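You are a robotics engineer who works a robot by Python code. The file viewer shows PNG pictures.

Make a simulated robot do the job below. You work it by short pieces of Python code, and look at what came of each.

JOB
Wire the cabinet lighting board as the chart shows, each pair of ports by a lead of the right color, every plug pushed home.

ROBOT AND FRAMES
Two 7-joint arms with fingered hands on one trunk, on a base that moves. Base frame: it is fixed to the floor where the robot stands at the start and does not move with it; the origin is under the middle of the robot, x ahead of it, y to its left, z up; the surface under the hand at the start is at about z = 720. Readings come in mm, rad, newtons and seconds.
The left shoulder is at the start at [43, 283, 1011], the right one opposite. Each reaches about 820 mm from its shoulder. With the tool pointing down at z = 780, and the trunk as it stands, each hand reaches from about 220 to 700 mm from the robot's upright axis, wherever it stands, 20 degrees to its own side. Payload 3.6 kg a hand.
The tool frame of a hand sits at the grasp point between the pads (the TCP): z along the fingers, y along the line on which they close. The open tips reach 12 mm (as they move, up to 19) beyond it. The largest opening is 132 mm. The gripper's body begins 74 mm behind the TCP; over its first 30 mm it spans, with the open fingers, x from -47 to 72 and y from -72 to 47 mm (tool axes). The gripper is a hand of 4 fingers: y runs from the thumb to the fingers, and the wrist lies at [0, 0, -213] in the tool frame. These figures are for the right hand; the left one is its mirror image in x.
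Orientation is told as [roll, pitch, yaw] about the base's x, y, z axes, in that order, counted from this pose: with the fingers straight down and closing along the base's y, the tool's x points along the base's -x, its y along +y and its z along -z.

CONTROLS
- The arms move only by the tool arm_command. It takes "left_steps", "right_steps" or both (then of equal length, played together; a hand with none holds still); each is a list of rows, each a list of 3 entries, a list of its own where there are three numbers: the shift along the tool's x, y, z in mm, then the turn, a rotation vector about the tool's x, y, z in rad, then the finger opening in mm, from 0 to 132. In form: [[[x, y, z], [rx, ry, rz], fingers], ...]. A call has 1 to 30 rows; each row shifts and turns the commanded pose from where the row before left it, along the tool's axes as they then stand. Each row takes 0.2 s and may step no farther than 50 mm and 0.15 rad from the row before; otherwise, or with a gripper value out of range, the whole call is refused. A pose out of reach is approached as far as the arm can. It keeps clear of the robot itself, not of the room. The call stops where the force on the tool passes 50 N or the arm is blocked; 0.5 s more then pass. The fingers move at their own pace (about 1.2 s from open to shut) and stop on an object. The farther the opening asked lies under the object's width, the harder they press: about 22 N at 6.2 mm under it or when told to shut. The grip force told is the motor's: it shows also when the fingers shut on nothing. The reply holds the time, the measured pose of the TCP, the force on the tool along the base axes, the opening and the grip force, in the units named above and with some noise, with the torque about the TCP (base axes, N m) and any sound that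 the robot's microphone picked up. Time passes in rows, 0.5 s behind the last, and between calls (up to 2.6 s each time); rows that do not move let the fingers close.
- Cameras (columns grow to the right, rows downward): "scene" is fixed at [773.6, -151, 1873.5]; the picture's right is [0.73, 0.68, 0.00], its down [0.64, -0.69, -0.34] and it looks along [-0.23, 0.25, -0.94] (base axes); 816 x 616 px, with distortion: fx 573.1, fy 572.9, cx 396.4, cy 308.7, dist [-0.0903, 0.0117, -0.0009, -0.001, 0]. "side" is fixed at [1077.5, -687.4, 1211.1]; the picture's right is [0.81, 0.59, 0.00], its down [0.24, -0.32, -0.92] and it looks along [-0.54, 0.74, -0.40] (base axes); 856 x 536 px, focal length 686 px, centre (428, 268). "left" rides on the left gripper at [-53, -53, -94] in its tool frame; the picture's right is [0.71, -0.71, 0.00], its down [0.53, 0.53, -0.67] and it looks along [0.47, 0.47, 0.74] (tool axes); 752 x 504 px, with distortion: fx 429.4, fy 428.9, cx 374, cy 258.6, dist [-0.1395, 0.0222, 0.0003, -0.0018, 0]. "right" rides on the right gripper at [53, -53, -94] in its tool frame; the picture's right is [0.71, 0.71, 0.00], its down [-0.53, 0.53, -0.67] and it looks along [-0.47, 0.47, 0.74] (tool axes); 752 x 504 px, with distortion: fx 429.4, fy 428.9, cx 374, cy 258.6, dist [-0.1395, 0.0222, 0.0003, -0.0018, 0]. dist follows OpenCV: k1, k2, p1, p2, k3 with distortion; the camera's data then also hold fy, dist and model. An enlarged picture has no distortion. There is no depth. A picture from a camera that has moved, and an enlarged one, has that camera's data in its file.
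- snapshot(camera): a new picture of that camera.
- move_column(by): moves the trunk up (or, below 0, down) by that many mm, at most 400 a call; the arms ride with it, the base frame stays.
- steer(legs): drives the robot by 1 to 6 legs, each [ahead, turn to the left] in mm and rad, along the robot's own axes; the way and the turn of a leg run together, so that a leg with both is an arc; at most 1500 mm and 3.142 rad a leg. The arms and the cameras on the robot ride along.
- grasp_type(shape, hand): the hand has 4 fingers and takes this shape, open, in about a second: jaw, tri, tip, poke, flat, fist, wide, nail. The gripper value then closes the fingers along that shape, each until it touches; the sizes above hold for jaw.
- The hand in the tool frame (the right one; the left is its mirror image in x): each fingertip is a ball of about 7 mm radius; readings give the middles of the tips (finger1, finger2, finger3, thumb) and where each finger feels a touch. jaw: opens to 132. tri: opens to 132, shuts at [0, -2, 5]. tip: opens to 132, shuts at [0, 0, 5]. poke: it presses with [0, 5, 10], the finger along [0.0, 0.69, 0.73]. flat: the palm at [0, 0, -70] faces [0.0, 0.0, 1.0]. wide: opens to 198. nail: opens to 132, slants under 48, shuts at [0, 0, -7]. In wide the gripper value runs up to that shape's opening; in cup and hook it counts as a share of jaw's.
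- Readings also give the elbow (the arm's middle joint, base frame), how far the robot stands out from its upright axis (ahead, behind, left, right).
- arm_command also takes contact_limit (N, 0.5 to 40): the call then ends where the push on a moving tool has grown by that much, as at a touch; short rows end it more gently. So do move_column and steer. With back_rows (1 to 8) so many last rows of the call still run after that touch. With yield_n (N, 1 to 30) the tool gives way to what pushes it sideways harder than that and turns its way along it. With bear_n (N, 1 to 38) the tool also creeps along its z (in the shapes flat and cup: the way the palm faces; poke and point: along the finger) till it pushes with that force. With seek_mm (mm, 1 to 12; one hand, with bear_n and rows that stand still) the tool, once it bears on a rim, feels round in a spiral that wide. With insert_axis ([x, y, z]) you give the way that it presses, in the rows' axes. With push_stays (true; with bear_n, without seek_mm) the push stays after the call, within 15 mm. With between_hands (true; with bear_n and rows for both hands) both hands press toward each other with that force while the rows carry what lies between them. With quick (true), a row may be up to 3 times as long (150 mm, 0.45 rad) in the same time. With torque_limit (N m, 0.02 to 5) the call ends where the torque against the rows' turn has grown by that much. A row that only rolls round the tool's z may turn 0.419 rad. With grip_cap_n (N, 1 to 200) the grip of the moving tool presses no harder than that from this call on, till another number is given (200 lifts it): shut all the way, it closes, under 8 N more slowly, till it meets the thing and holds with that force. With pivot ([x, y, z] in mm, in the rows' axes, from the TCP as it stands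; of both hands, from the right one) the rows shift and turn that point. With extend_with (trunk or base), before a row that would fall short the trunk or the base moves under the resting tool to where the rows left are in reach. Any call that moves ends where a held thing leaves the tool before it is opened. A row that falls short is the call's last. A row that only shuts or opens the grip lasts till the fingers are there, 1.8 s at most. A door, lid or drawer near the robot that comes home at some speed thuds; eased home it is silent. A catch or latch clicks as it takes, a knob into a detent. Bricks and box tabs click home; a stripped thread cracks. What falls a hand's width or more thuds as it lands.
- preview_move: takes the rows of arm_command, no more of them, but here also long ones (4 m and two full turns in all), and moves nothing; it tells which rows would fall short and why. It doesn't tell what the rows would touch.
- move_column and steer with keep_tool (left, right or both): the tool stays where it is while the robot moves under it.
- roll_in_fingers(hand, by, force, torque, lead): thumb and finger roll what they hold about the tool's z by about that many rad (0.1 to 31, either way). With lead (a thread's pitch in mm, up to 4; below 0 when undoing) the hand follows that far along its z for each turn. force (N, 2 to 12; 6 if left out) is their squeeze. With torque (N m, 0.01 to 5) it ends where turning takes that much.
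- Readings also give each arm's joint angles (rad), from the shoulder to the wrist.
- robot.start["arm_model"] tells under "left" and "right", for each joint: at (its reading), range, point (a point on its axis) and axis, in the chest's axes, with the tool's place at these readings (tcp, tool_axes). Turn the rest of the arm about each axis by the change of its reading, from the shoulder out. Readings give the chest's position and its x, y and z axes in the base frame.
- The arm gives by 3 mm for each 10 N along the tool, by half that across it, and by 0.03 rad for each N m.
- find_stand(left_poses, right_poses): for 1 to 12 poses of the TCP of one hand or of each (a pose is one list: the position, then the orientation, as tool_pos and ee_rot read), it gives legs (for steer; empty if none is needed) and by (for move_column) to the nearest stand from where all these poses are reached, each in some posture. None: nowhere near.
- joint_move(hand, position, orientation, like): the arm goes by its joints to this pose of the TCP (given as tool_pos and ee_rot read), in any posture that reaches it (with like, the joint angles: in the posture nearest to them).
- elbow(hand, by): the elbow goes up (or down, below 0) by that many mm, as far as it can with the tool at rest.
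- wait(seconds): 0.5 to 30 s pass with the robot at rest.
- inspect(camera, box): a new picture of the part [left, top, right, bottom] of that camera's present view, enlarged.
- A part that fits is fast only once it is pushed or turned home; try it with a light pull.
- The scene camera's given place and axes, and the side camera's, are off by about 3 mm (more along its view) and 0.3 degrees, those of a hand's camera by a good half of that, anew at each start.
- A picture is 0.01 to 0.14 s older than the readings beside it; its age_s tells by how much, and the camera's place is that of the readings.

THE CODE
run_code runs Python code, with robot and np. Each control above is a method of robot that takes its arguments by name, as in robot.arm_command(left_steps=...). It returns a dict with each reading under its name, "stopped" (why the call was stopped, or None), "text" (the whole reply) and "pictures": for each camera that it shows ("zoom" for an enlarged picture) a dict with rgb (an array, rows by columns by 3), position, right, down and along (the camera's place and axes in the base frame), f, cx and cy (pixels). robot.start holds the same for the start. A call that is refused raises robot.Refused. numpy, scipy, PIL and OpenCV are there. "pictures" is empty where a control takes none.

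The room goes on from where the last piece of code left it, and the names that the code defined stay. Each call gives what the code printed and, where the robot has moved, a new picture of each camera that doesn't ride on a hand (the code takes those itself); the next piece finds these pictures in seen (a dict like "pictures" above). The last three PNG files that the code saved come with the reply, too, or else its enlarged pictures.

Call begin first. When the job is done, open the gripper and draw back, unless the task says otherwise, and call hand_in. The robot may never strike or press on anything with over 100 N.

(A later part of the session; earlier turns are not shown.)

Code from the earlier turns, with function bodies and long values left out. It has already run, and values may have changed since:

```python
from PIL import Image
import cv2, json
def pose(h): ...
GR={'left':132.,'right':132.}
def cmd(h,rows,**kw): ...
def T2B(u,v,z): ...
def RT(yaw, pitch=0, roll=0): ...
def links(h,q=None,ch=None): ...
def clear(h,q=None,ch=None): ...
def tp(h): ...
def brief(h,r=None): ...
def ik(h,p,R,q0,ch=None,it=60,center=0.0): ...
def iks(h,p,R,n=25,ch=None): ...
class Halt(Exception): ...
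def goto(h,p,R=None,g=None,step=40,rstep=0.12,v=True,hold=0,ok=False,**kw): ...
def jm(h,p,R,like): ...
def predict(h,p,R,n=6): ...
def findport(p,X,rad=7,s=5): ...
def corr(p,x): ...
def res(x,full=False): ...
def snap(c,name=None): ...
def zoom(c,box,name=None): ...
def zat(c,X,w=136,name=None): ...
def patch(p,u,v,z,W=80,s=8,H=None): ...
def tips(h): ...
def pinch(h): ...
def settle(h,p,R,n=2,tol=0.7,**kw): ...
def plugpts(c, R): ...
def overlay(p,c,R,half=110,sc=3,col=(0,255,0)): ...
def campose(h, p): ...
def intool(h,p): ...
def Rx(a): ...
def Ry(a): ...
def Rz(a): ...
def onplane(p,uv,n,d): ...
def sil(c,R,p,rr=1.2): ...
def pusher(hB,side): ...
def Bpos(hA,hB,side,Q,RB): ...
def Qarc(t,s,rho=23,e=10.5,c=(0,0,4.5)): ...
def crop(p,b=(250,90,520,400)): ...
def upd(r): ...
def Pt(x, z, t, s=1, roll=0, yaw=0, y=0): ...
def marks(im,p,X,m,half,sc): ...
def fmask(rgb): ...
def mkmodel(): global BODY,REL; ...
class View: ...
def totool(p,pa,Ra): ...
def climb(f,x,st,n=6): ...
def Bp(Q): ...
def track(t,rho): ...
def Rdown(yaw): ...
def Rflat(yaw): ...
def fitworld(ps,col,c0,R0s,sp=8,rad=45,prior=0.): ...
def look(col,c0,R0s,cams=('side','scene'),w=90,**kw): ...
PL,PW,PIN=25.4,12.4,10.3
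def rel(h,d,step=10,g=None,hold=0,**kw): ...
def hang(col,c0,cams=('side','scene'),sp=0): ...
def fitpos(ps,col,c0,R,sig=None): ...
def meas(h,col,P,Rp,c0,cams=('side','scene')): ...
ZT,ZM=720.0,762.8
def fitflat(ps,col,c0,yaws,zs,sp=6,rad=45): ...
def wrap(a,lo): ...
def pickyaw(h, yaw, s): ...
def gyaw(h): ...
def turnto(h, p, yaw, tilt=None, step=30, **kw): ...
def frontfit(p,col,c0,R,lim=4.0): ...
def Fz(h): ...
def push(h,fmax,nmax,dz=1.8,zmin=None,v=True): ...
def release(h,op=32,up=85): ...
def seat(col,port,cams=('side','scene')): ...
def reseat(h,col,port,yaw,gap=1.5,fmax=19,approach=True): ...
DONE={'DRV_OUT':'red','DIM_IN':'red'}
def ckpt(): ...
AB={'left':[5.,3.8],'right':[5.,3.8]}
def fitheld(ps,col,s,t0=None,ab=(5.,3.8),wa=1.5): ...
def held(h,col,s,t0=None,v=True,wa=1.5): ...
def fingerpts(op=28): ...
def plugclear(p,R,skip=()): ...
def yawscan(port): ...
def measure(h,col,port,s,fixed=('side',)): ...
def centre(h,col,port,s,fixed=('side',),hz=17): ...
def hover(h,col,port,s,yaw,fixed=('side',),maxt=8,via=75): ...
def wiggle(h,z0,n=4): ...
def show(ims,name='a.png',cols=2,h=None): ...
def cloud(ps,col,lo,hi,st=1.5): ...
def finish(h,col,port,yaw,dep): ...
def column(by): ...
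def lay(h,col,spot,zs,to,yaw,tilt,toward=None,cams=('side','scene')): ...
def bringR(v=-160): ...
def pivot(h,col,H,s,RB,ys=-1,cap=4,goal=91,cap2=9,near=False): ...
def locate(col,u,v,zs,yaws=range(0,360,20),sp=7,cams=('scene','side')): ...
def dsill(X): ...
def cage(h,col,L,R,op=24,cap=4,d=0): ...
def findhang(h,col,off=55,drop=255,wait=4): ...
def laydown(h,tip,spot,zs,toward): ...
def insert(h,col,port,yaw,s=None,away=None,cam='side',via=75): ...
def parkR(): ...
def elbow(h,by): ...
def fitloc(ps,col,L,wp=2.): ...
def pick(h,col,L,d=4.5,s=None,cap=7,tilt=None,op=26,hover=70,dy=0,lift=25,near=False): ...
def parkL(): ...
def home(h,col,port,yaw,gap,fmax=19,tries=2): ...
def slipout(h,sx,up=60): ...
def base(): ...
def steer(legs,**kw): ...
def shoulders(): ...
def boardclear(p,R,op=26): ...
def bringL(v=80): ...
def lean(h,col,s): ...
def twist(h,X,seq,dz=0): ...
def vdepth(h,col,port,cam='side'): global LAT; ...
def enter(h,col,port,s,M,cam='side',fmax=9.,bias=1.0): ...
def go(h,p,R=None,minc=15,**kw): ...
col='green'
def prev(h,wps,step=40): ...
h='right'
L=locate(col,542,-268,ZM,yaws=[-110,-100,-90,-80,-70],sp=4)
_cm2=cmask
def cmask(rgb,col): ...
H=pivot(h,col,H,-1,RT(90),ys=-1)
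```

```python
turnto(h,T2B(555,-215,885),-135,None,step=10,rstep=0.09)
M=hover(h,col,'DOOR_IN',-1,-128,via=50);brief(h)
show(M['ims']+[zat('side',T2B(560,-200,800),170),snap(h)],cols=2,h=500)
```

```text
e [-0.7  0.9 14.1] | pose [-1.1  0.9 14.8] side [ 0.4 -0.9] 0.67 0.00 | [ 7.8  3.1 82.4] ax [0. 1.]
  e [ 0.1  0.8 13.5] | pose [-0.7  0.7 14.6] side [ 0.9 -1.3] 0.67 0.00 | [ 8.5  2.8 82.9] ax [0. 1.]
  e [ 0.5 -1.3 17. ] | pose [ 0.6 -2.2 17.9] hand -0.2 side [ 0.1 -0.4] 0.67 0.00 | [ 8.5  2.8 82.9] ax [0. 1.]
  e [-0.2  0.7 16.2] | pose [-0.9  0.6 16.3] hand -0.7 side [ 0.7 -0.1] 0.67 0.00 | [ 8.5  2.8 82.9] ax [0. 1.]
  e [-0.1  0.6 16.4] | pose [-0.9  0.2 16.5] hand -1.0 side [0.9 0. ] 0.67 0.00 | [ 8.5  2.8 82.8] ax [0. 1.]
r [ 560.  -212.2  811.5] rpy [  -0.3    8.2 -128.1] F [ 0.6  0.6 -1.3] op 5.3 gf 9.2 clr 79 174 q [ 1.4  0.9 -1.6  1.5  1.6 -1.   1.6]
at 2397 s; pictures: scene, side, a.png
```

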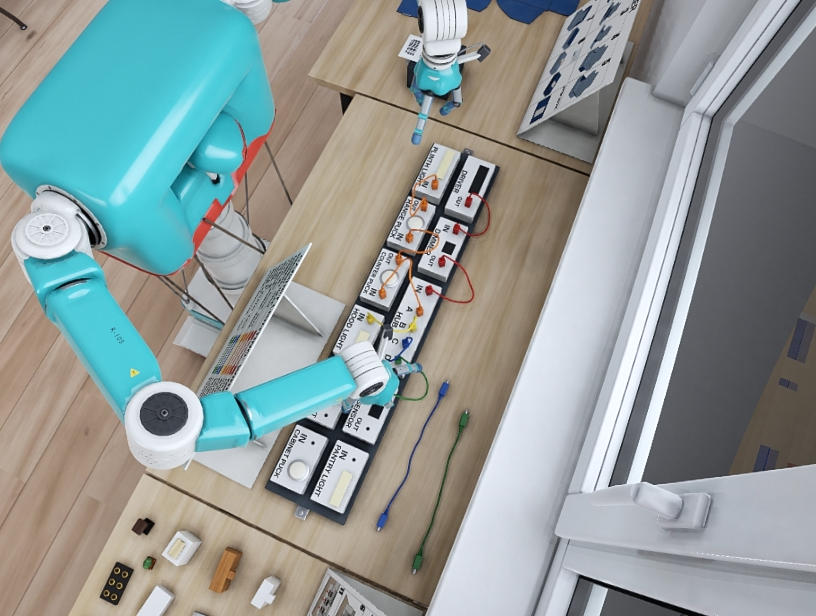

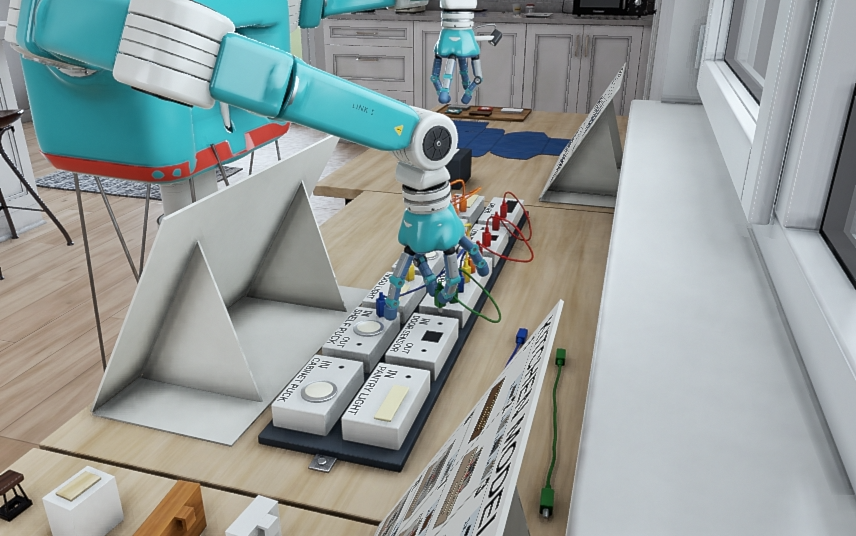

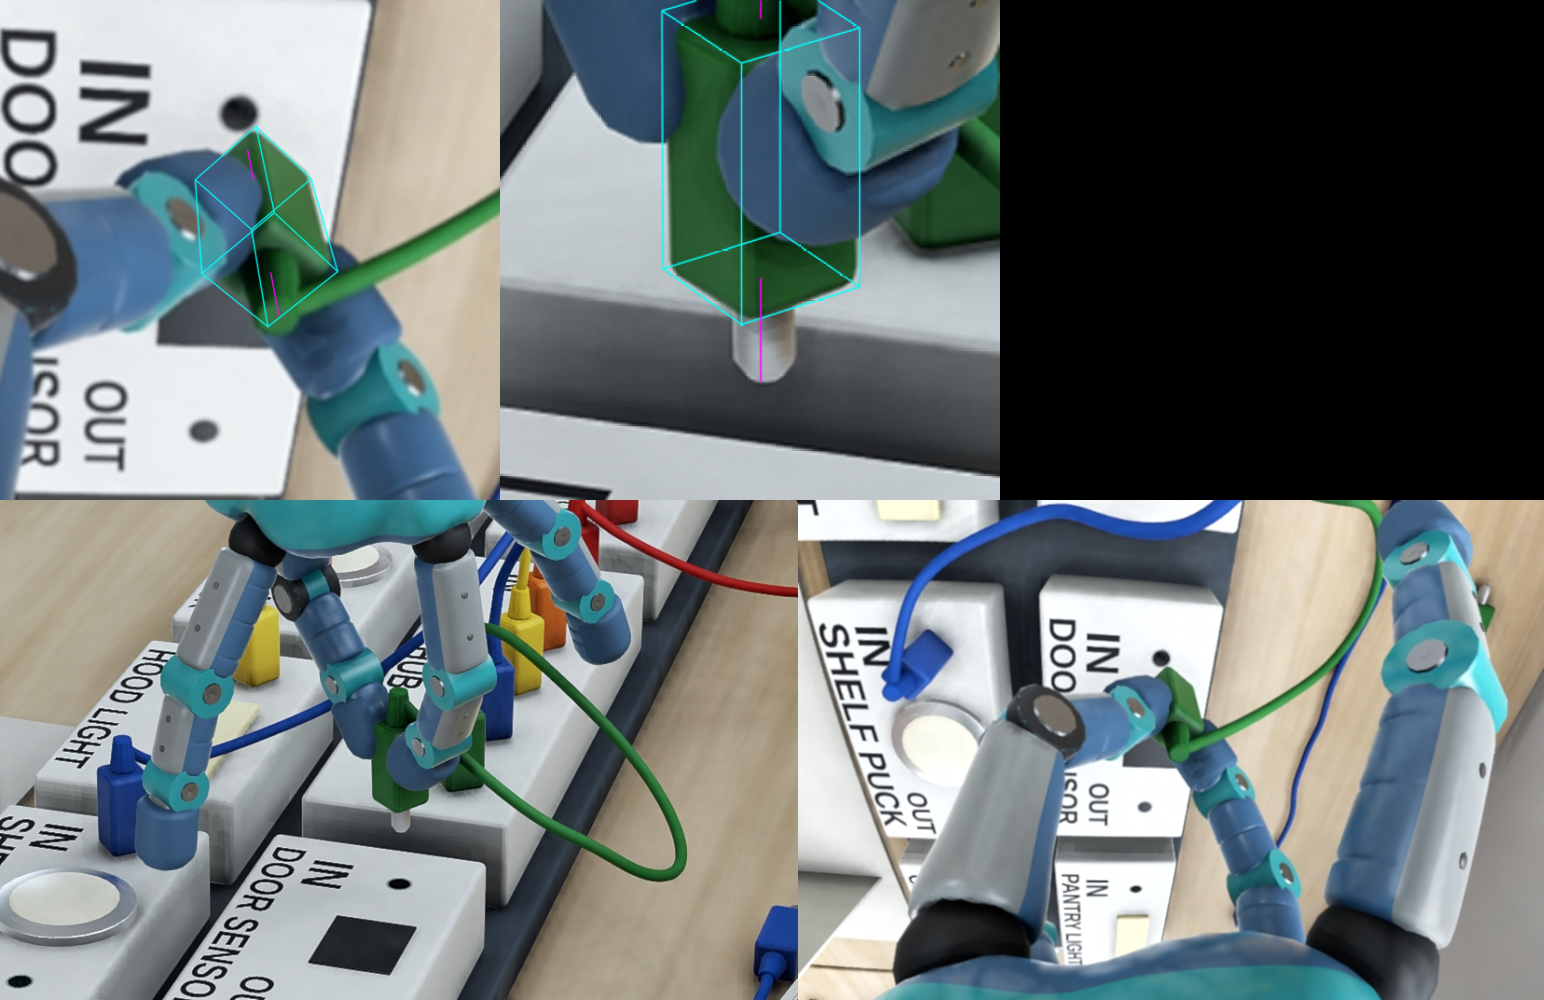

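```python
dep,ims=enter(h,col,'DOOR_IN',-1,M);brief(h)
show(ims[-2:]+[zat('side',T2B(550,-220,790),150),snap(h)],cols=2,h=500)
```

```text
['F1.9 d2.1 lean0.0 lat-0.2', 'F3.3 d2.8 lean-1.3 lat0.0', 'F3.0 d3.5 lean-0.5 lat-0.2', 'F5.6 d4.3 lean-3.9 lat0.5']
r [ 561.7 -212.8  792.4] rpy [  -0.2    8.2 -128.2] F [ 0.3 -1.2  5.6] op 5.9 gf 17.0 clr 66 176 q [ 1.4  0.8 -1.6  1.5  1.6 -1.   1.6]
at 2407 s; pictures: scene, side, a.png
```

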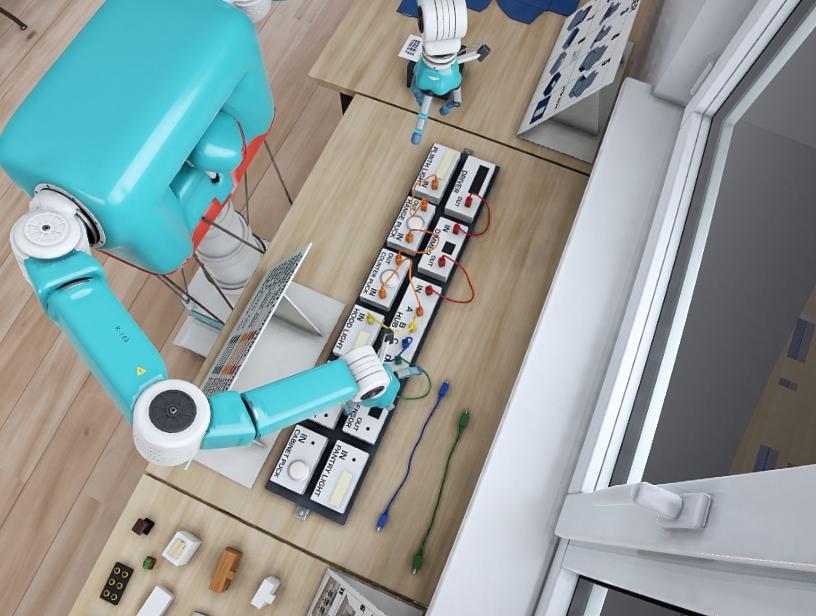

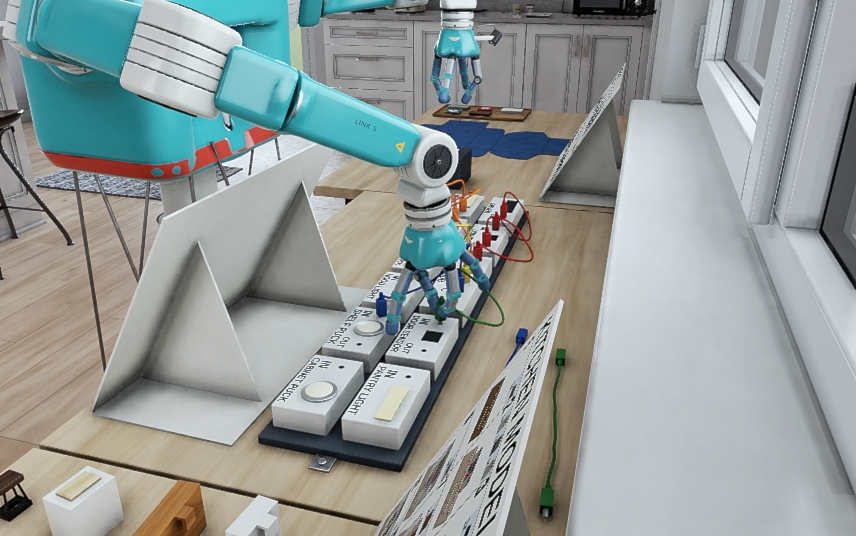

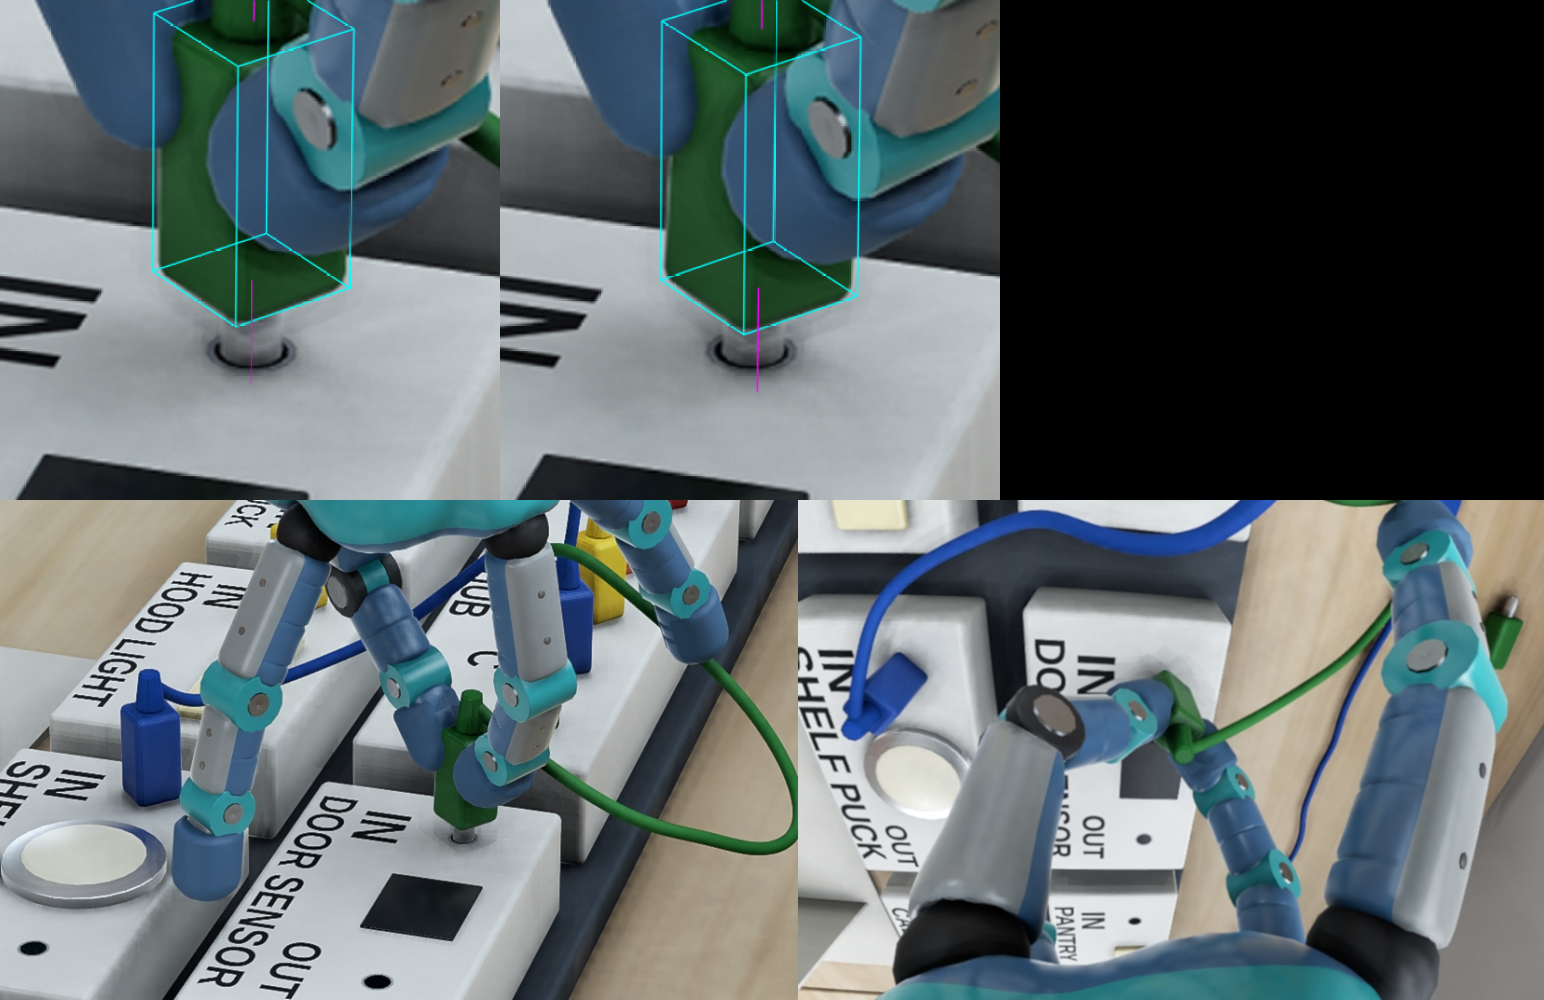

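```python
release(h,op=24,up=3); home(h,col,'DOOR_IN',-128,max(0,PIN-dep))
a=[zat('side',T2B(550,-200,800),170),snap(h)]
r=rel(h,[0,0,45],step=4,contact_limit=2.5);brief(h)
show(a+[zat('side',T2B(550,-200,810),170),snap(h)],cols=2,h=500)
```

```text
regrip [-0.5  1.1 28.3] [-0.5  2.   5. ] [ 0.4  0.5 -0.1]
  push 28.0/1.6 26.9/3.1 25.1/6.6 25.2/8.7 24.1/11.1 23.7/11.0 21.2/9.1 20.7/12.8 20.1/13.9 19.8/16.9 19.6/19.6 F [-1.7 -1.8 19.6] T [-0.02, -0.05, 0.01]
r [ 560.8 -209.5  830.1] rpy [  -0.2   -0.2 -128.1] F [ 0.2 -0.6 -0.3] op 27.9 gf 0.1 clr 98 168 q [ 1.5  0.8 -1.6  1.4  1.7 -1.2  1.6]
at 2433 s; pictures: scene, side, a.png
```

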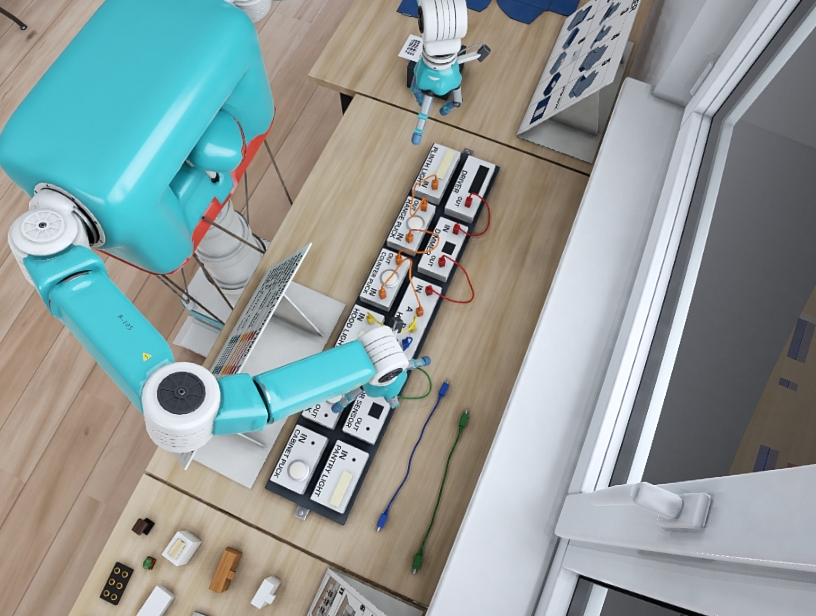

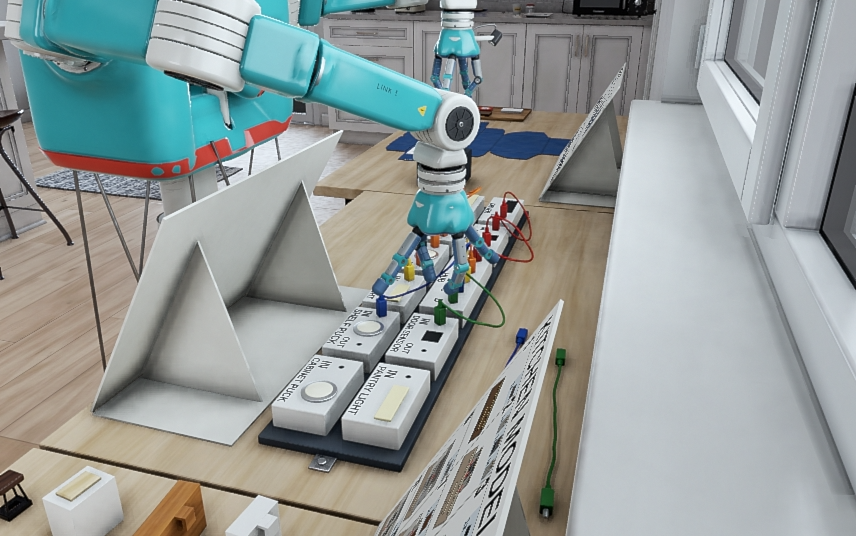

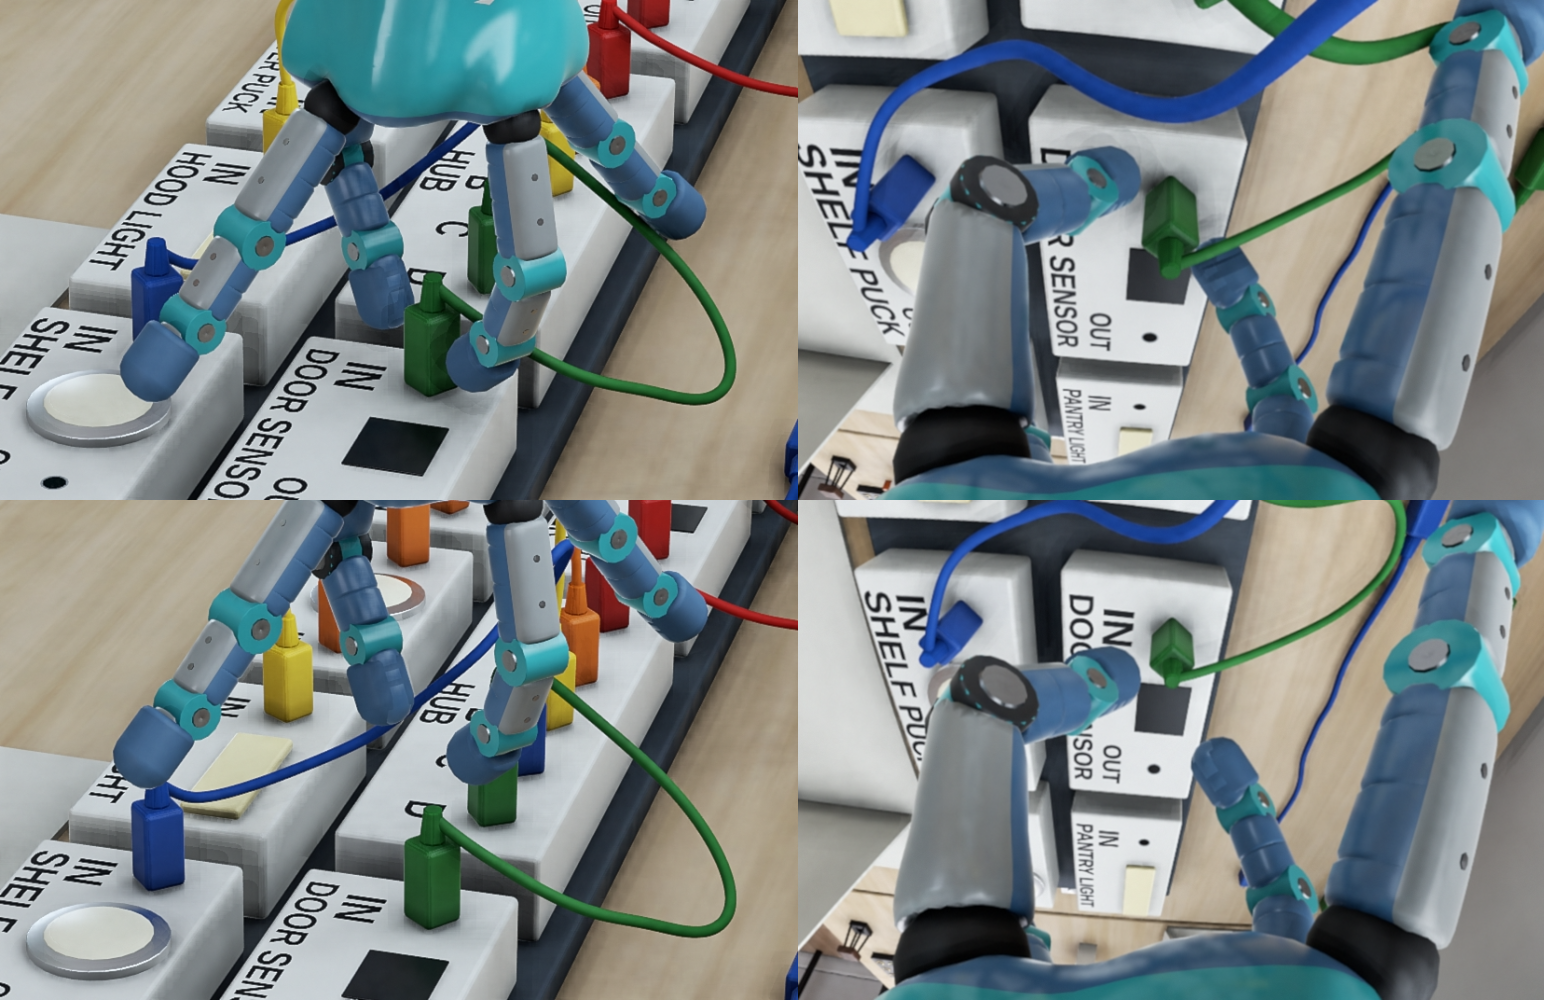

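```python
r=rel(h,[0,0,70],step=5,contact_limit=2.5);assert not r['stopped']
turnto(h,T2B(540,-330,1020),-90);go(h,T2B(470,-420,1120),None)
ims=[]
for n in('DOOR_IN','HUB_D','HUB_C','SHF_IN'):
    x,im=seat(DONE[n],n);ims+=im[:1]
show(ims,cols=4,h=400)
LB=locate('blue',670,-150,ZT,yaws=[70,80,90,100,110],sp=4)
LG=locate('green',728,-190,ZT,yaws=[70,80,90,100,110],sp=4)
Image.fromarray(patch(zat('scene',T2B(600,-290,740),330),610,-290,ZT+3,W=480,s=3,H=400)).save('b.png')
```

```text
r [ 472.3 -421.5 1122.3] rpy [  0.1   0.3 -89.9] F [0.4 0.3 0.2] op 27.9 gf 0.0 clr 157 321 q [ 1.8  1.5 -1.4  1.6  1.9 -1.8  0.5]  
DOOR_IN green gap 0.1 yaw 53 score 674
HUB_D green gap 0.1 yaw 34 score 599
HUB_C blue gap 0.1 yaw 34 score 471
SHF_IN blue gap 0.2 yaw 43 score 644
flat [ 667.2 -148.   726.2] yaw 88.3 658
  clear [(-20, 42), (-10, 39), (0, 38), (10, 40), (20, 44)]
flat [ 727.3 -190.1  726.2] yaw 93.6 694
  clear [(-20, 99), (-10, 99), (0, 99), (10, 99), (20, 99)]
at 2440 s; pictures: scene, side, a.png, b.png
```

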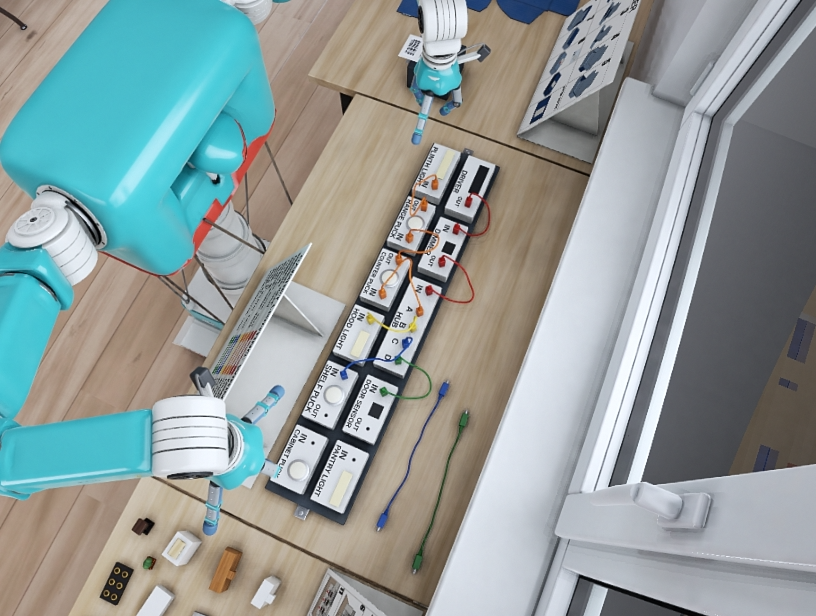

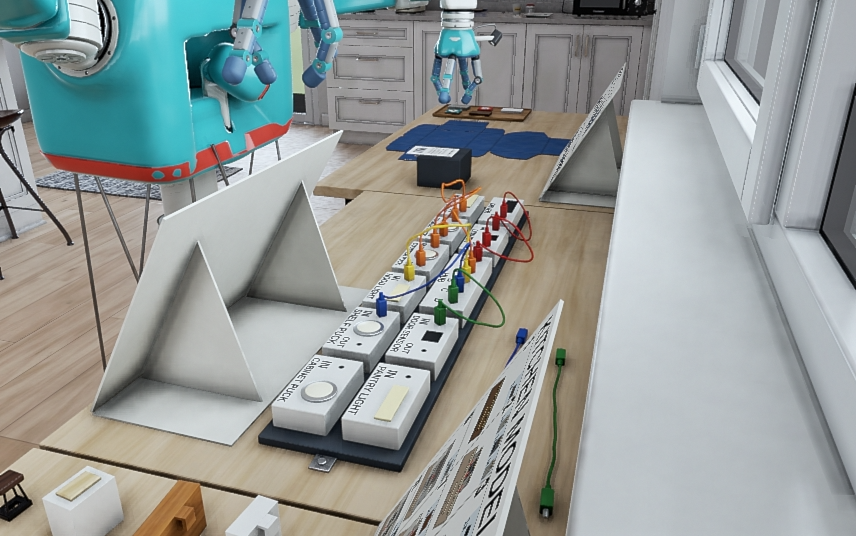

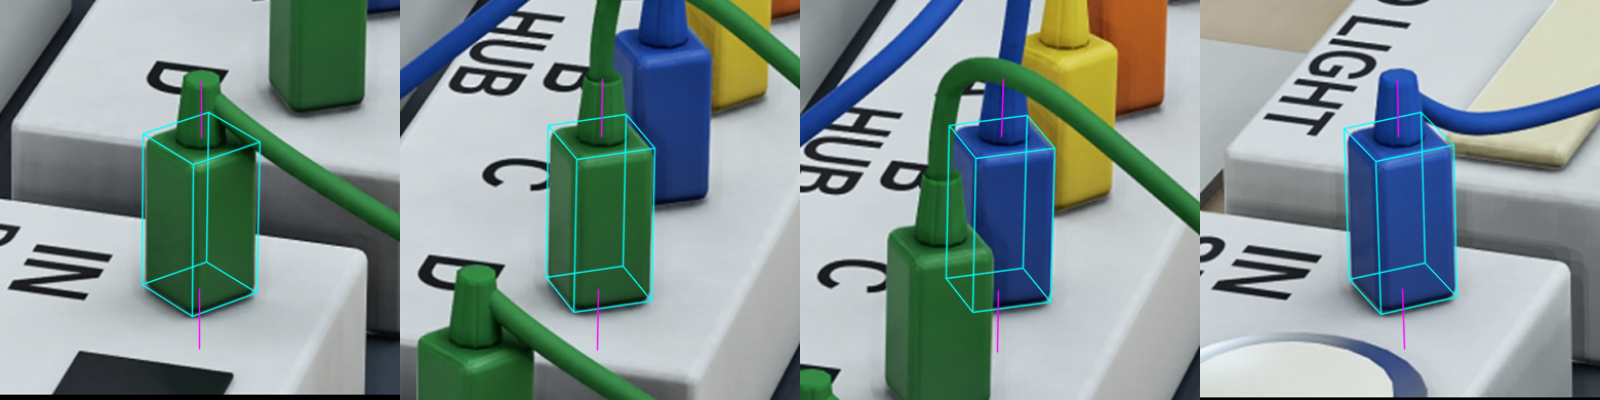

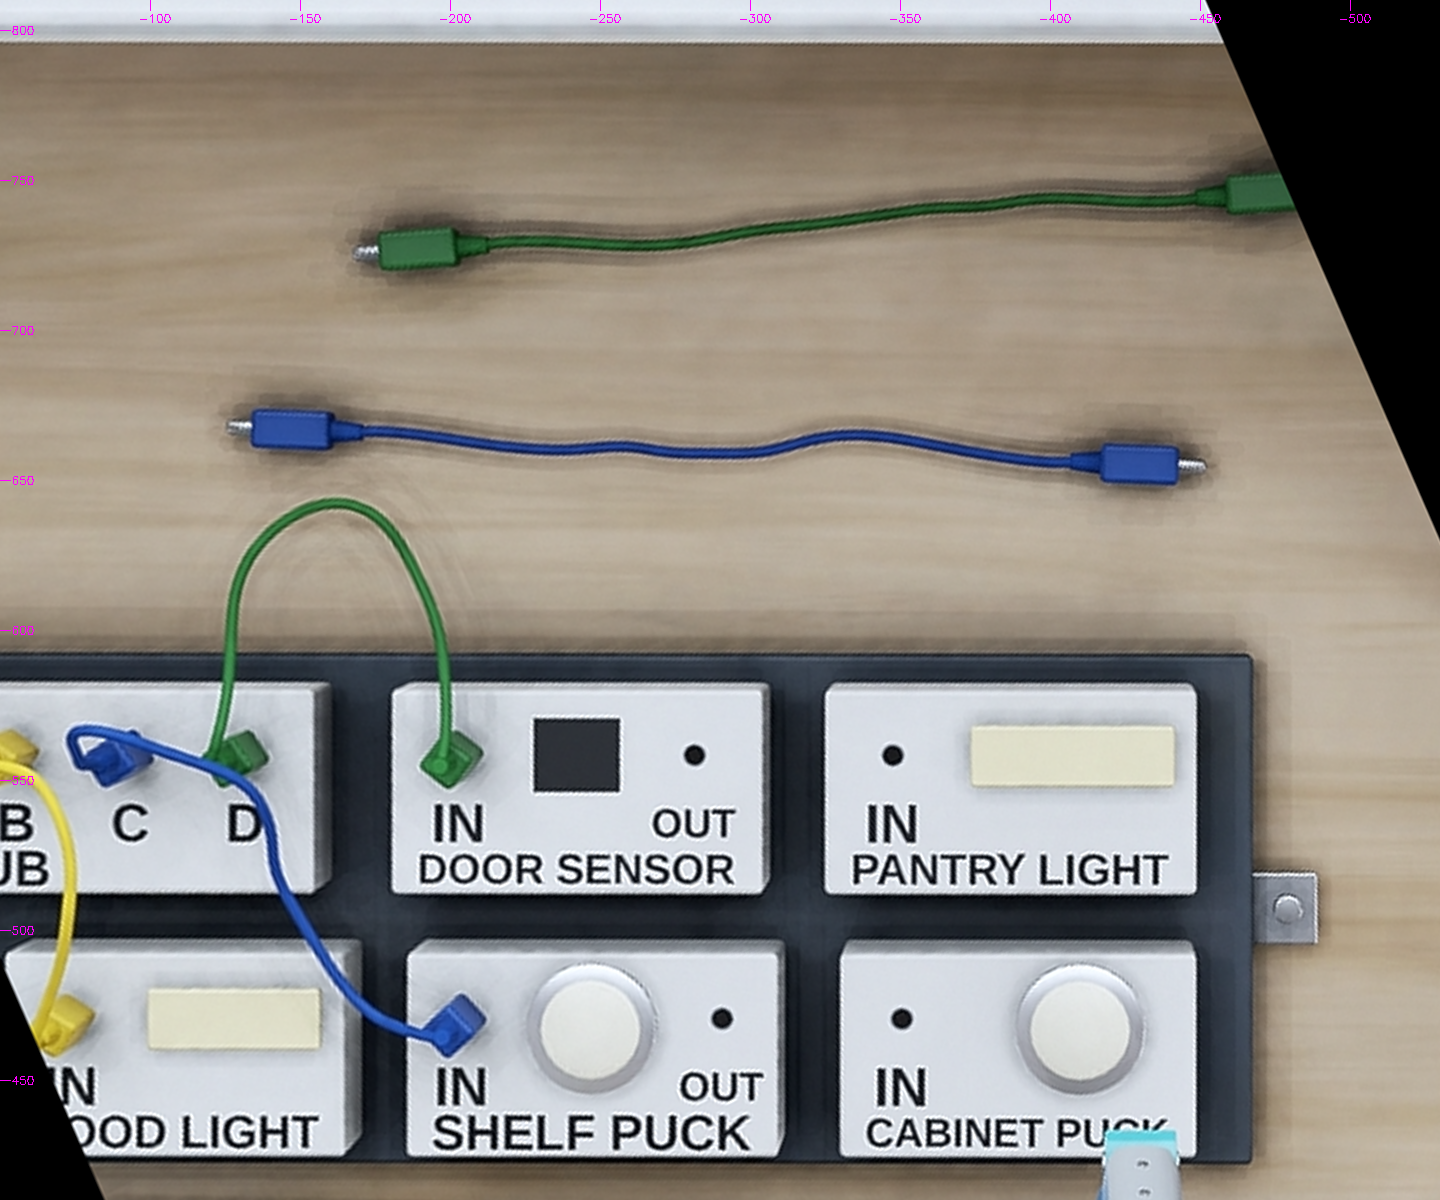

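```python
turnto(h,T2B(480,-420,1120),75)
steer([[-40,0]]);steer([[0,20]]);print(shoulders());brief('right');brief('left')
col='blue';GR[h]=20
go(h,T2B(650,-262,980),RT(75))
m,e,q=predict(h,T2B(660,-262,732),RT(75));print(m,e,np.round(q,2),clear(h,q))
```

```text
base [-1.1  1.4 -0.6] None None
base [  0.3 -16.8  19.1] None None
[array([ -48.,  261., 1144.]), array([ 137., -262., 1151.])]
r [ 557.8 -257.2 1118.9] rpy [-0.1 -0.2 94.7] F [ 0.2 -0.8 -0.1] op 27.9 gf 0.1 clr 182 249 q [ 1.7  1.5 -1.2  1.6  1.9 -1.8 -2.3]  
l [284.8 403.4 980.7] rpy [ -0.2   0.1 109.9] F [-0.5 -0.1 -0.1] op 19.2 gf 0.0 clr 423 448 q [ 1.3  1.3 -1.   2.  -1.4  1.6  1. ]  
r [ 650.  -262.9  980.4] rpy [ 0.3  0.1 75.1] F [-0.2 -0.2  0.1] op 21.1 gf 0.1 clr 138 93 q [ 1.5  1.3 -1.3  1.3  1.8 -1.6 -2.2]  
[37, 52] 0.00018267922040898473 [ 1.1  1.  -1.4  1.   1.6 -1.1 -2.3] {'upper': (37, 315), 'fore': (54, 71), 'hand': (249, 69), 'cam': (346, 65)}
at 2450 s; pictures: scene, side
```

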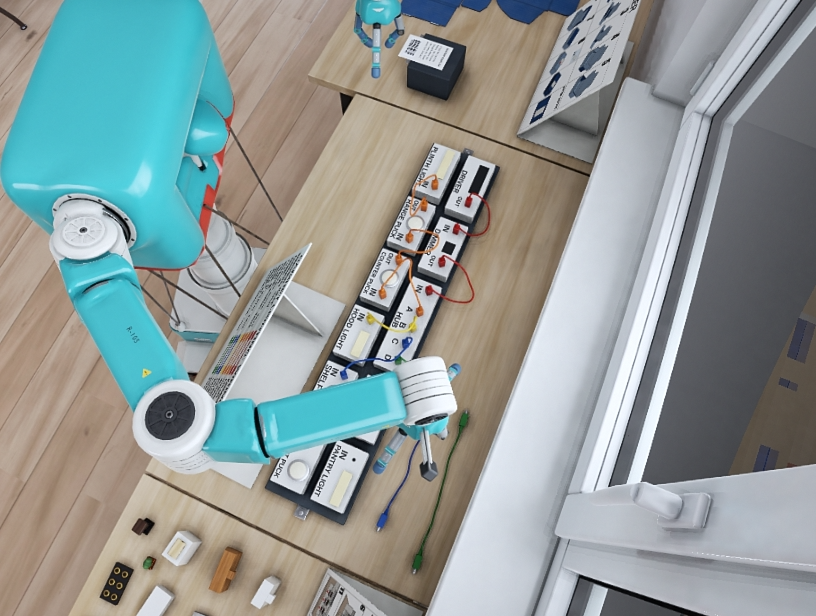

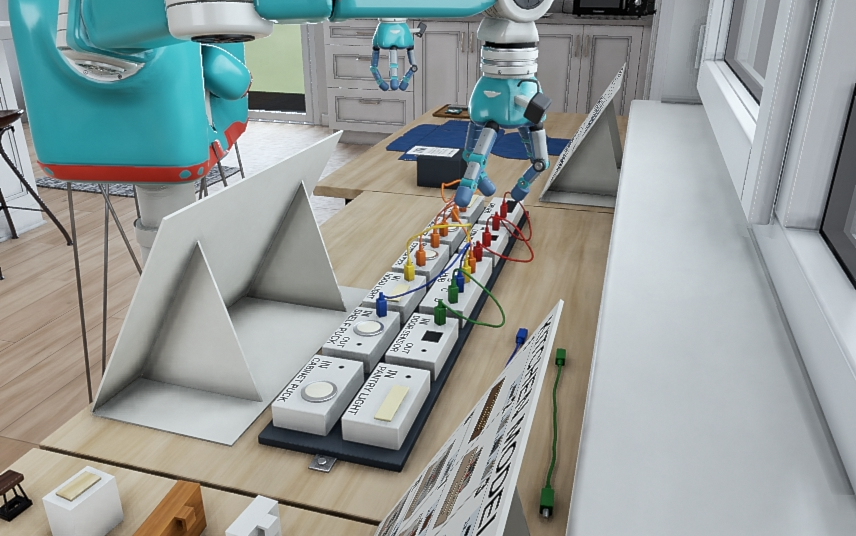

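```python
go(h,T2B(660,-262,850),RT(75),step=25)
go(h,T2B(660,-262,755),RT(75),step=10,hold=2,contact_limit=4)
p=snap(h)
Image.fromarray(patch(p,660,-262,ZT+2,W=120,s=7)).save('b.png')
show([p,zat('side',T2B(660,-262,790),220)])
print(tips(h) if callable(tips) else '')
```

```text
r [ 661.5 -262.   850.7] rpy [-0.2 -0.4 74.8] F [ 0.8  0.1 -0.5] op 20.2 gf 0.0 clr 91 51 q [ 1.2  1.1 -1.4  1.2  1.7 -1.3 -2.2]  
  elbow up 46 -> 95
r [ 660.4 -262.9  755.8] rpy [-0.3  0.  75.1] F [-0.6 -0.8  0.7] op 20.2 gf 0.0 clr 99 54 q [ 1.3  0.9 -1.9  0.9  2.1 -0.9 -2.4]  
[[ 97.2  -0.1 -10.1]
 [  0.2  16.6   5.2]
 [-96.1  -0.2 -10.1]
 [ -0.4 -17.3   5.6]]
at 2458 s; pictures: scene, side, b.png, a.png
```

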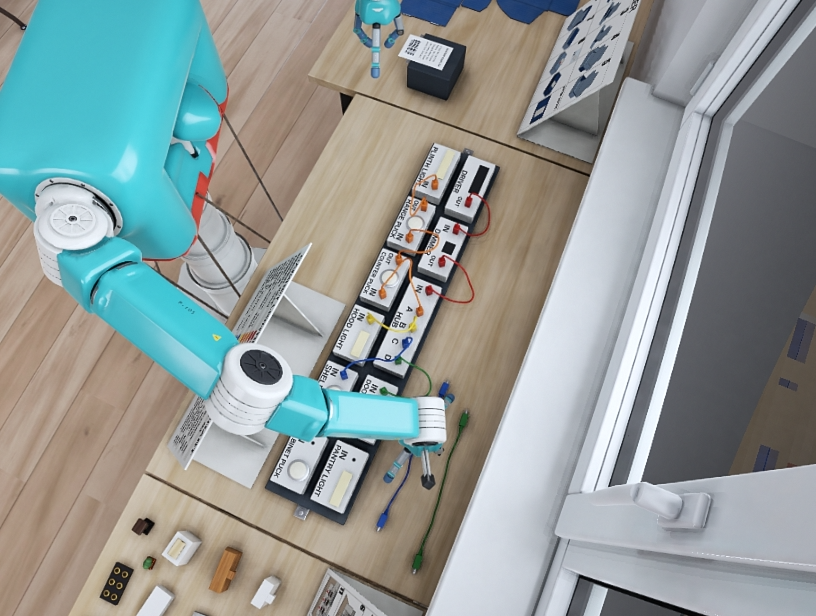

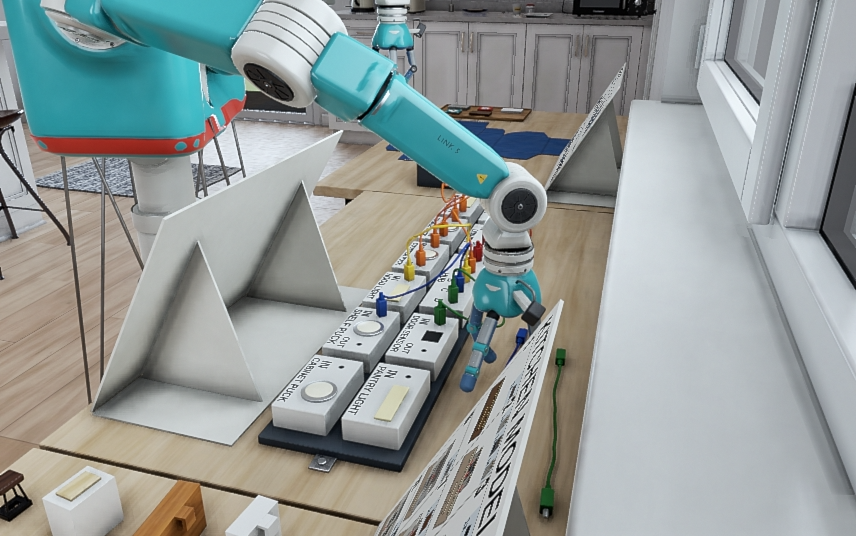

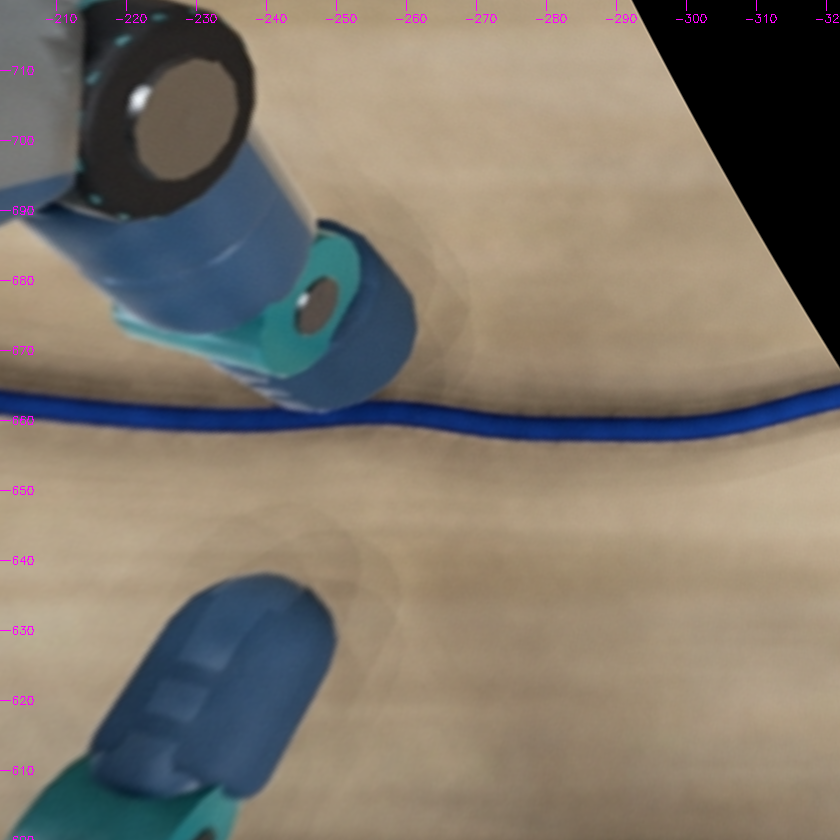

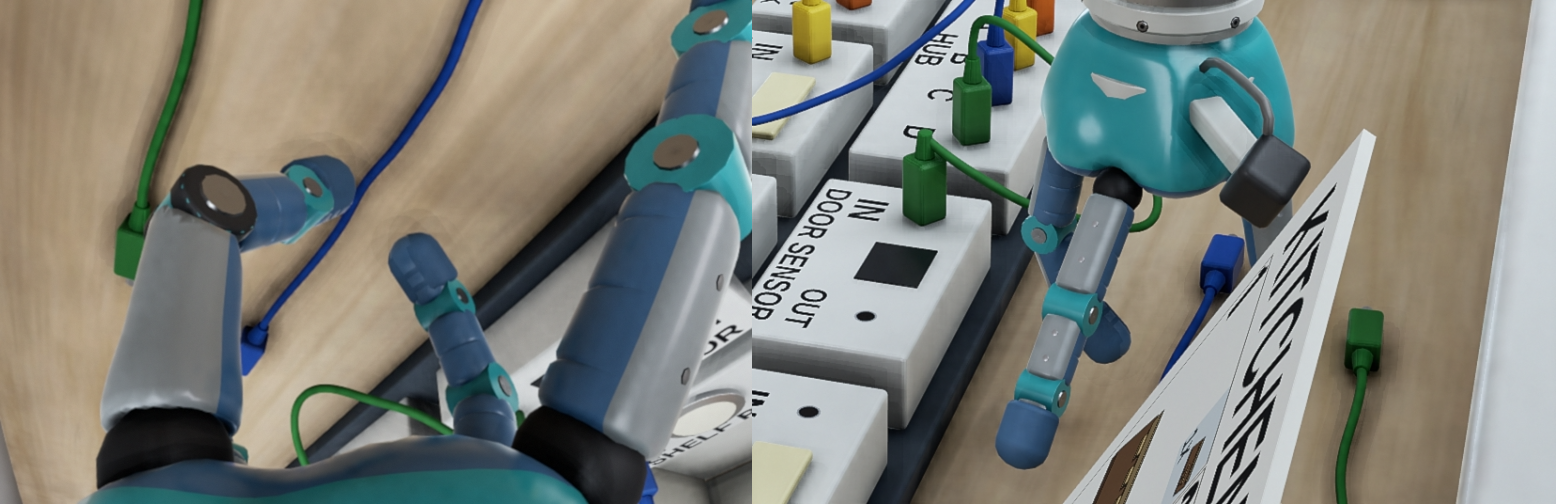

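```python
rel(h,[0,0,-17],step=5)
r=cmd(h,[[(pose(h)[1].T@np.array([0,0,-1.0])).tolist(),[0,0,0],20]]*12,contact_limit=2.0);brief(h)
rel(h,[0,0,0.4],hold=1);brief(h)
cmd(h,[[[0,0,0],[0,0,0],0]]*3,grip_cap_n=6);brief(h)
a=snap(h)
rel(h,[0,0,5],step=2,hold=1);brief(h)
show([a,snap(h)])
```

```text
r [ 660.3 -262.3  732.2] rpy [-0.3  0.  75.1] F [1.7 0.1 1.4] op 20.2 gf 0.0 clr 80 63 q [ 1.2  0.8 -1.9  0.8  2.1 -0.9 -2.5] STOP stopped in row 8 (right hand): the force on the tool changed by as much as was asked; the commanded pose now lies on the row's line, as far along as the tool got 
r [ 660.3 -262.2  733. ] rpy [-0.3  0.  75.1] F [-0.1  0.5  0.2] op 21.4 gf 0.1 clr 80 63 q [ 1.2  0.8 -1.9  0.8  2.1 -0.9 -2.5]  
r [ 661.2 -263.1  732.8] rpy [-0.3  0.  75.1] F [-1.3  0.3  3. ] op 0.0 gf 5.0 clr 80 63 q [ 1.2  0.8 -1.9  0.8  2.1 -0.9 -2.5]  
r [ 662.  -261.4  737.7] rpy [-0.3  0.  75.1] F [-0.4 -0.2 -0.5] op 0.0 gf 6.3 clr 85 61 q [ 1.2  0.8 -1.9  0.8  2.1 -0.9 -2.5]
at 2464 s; pictures: scene, side, a.png
```

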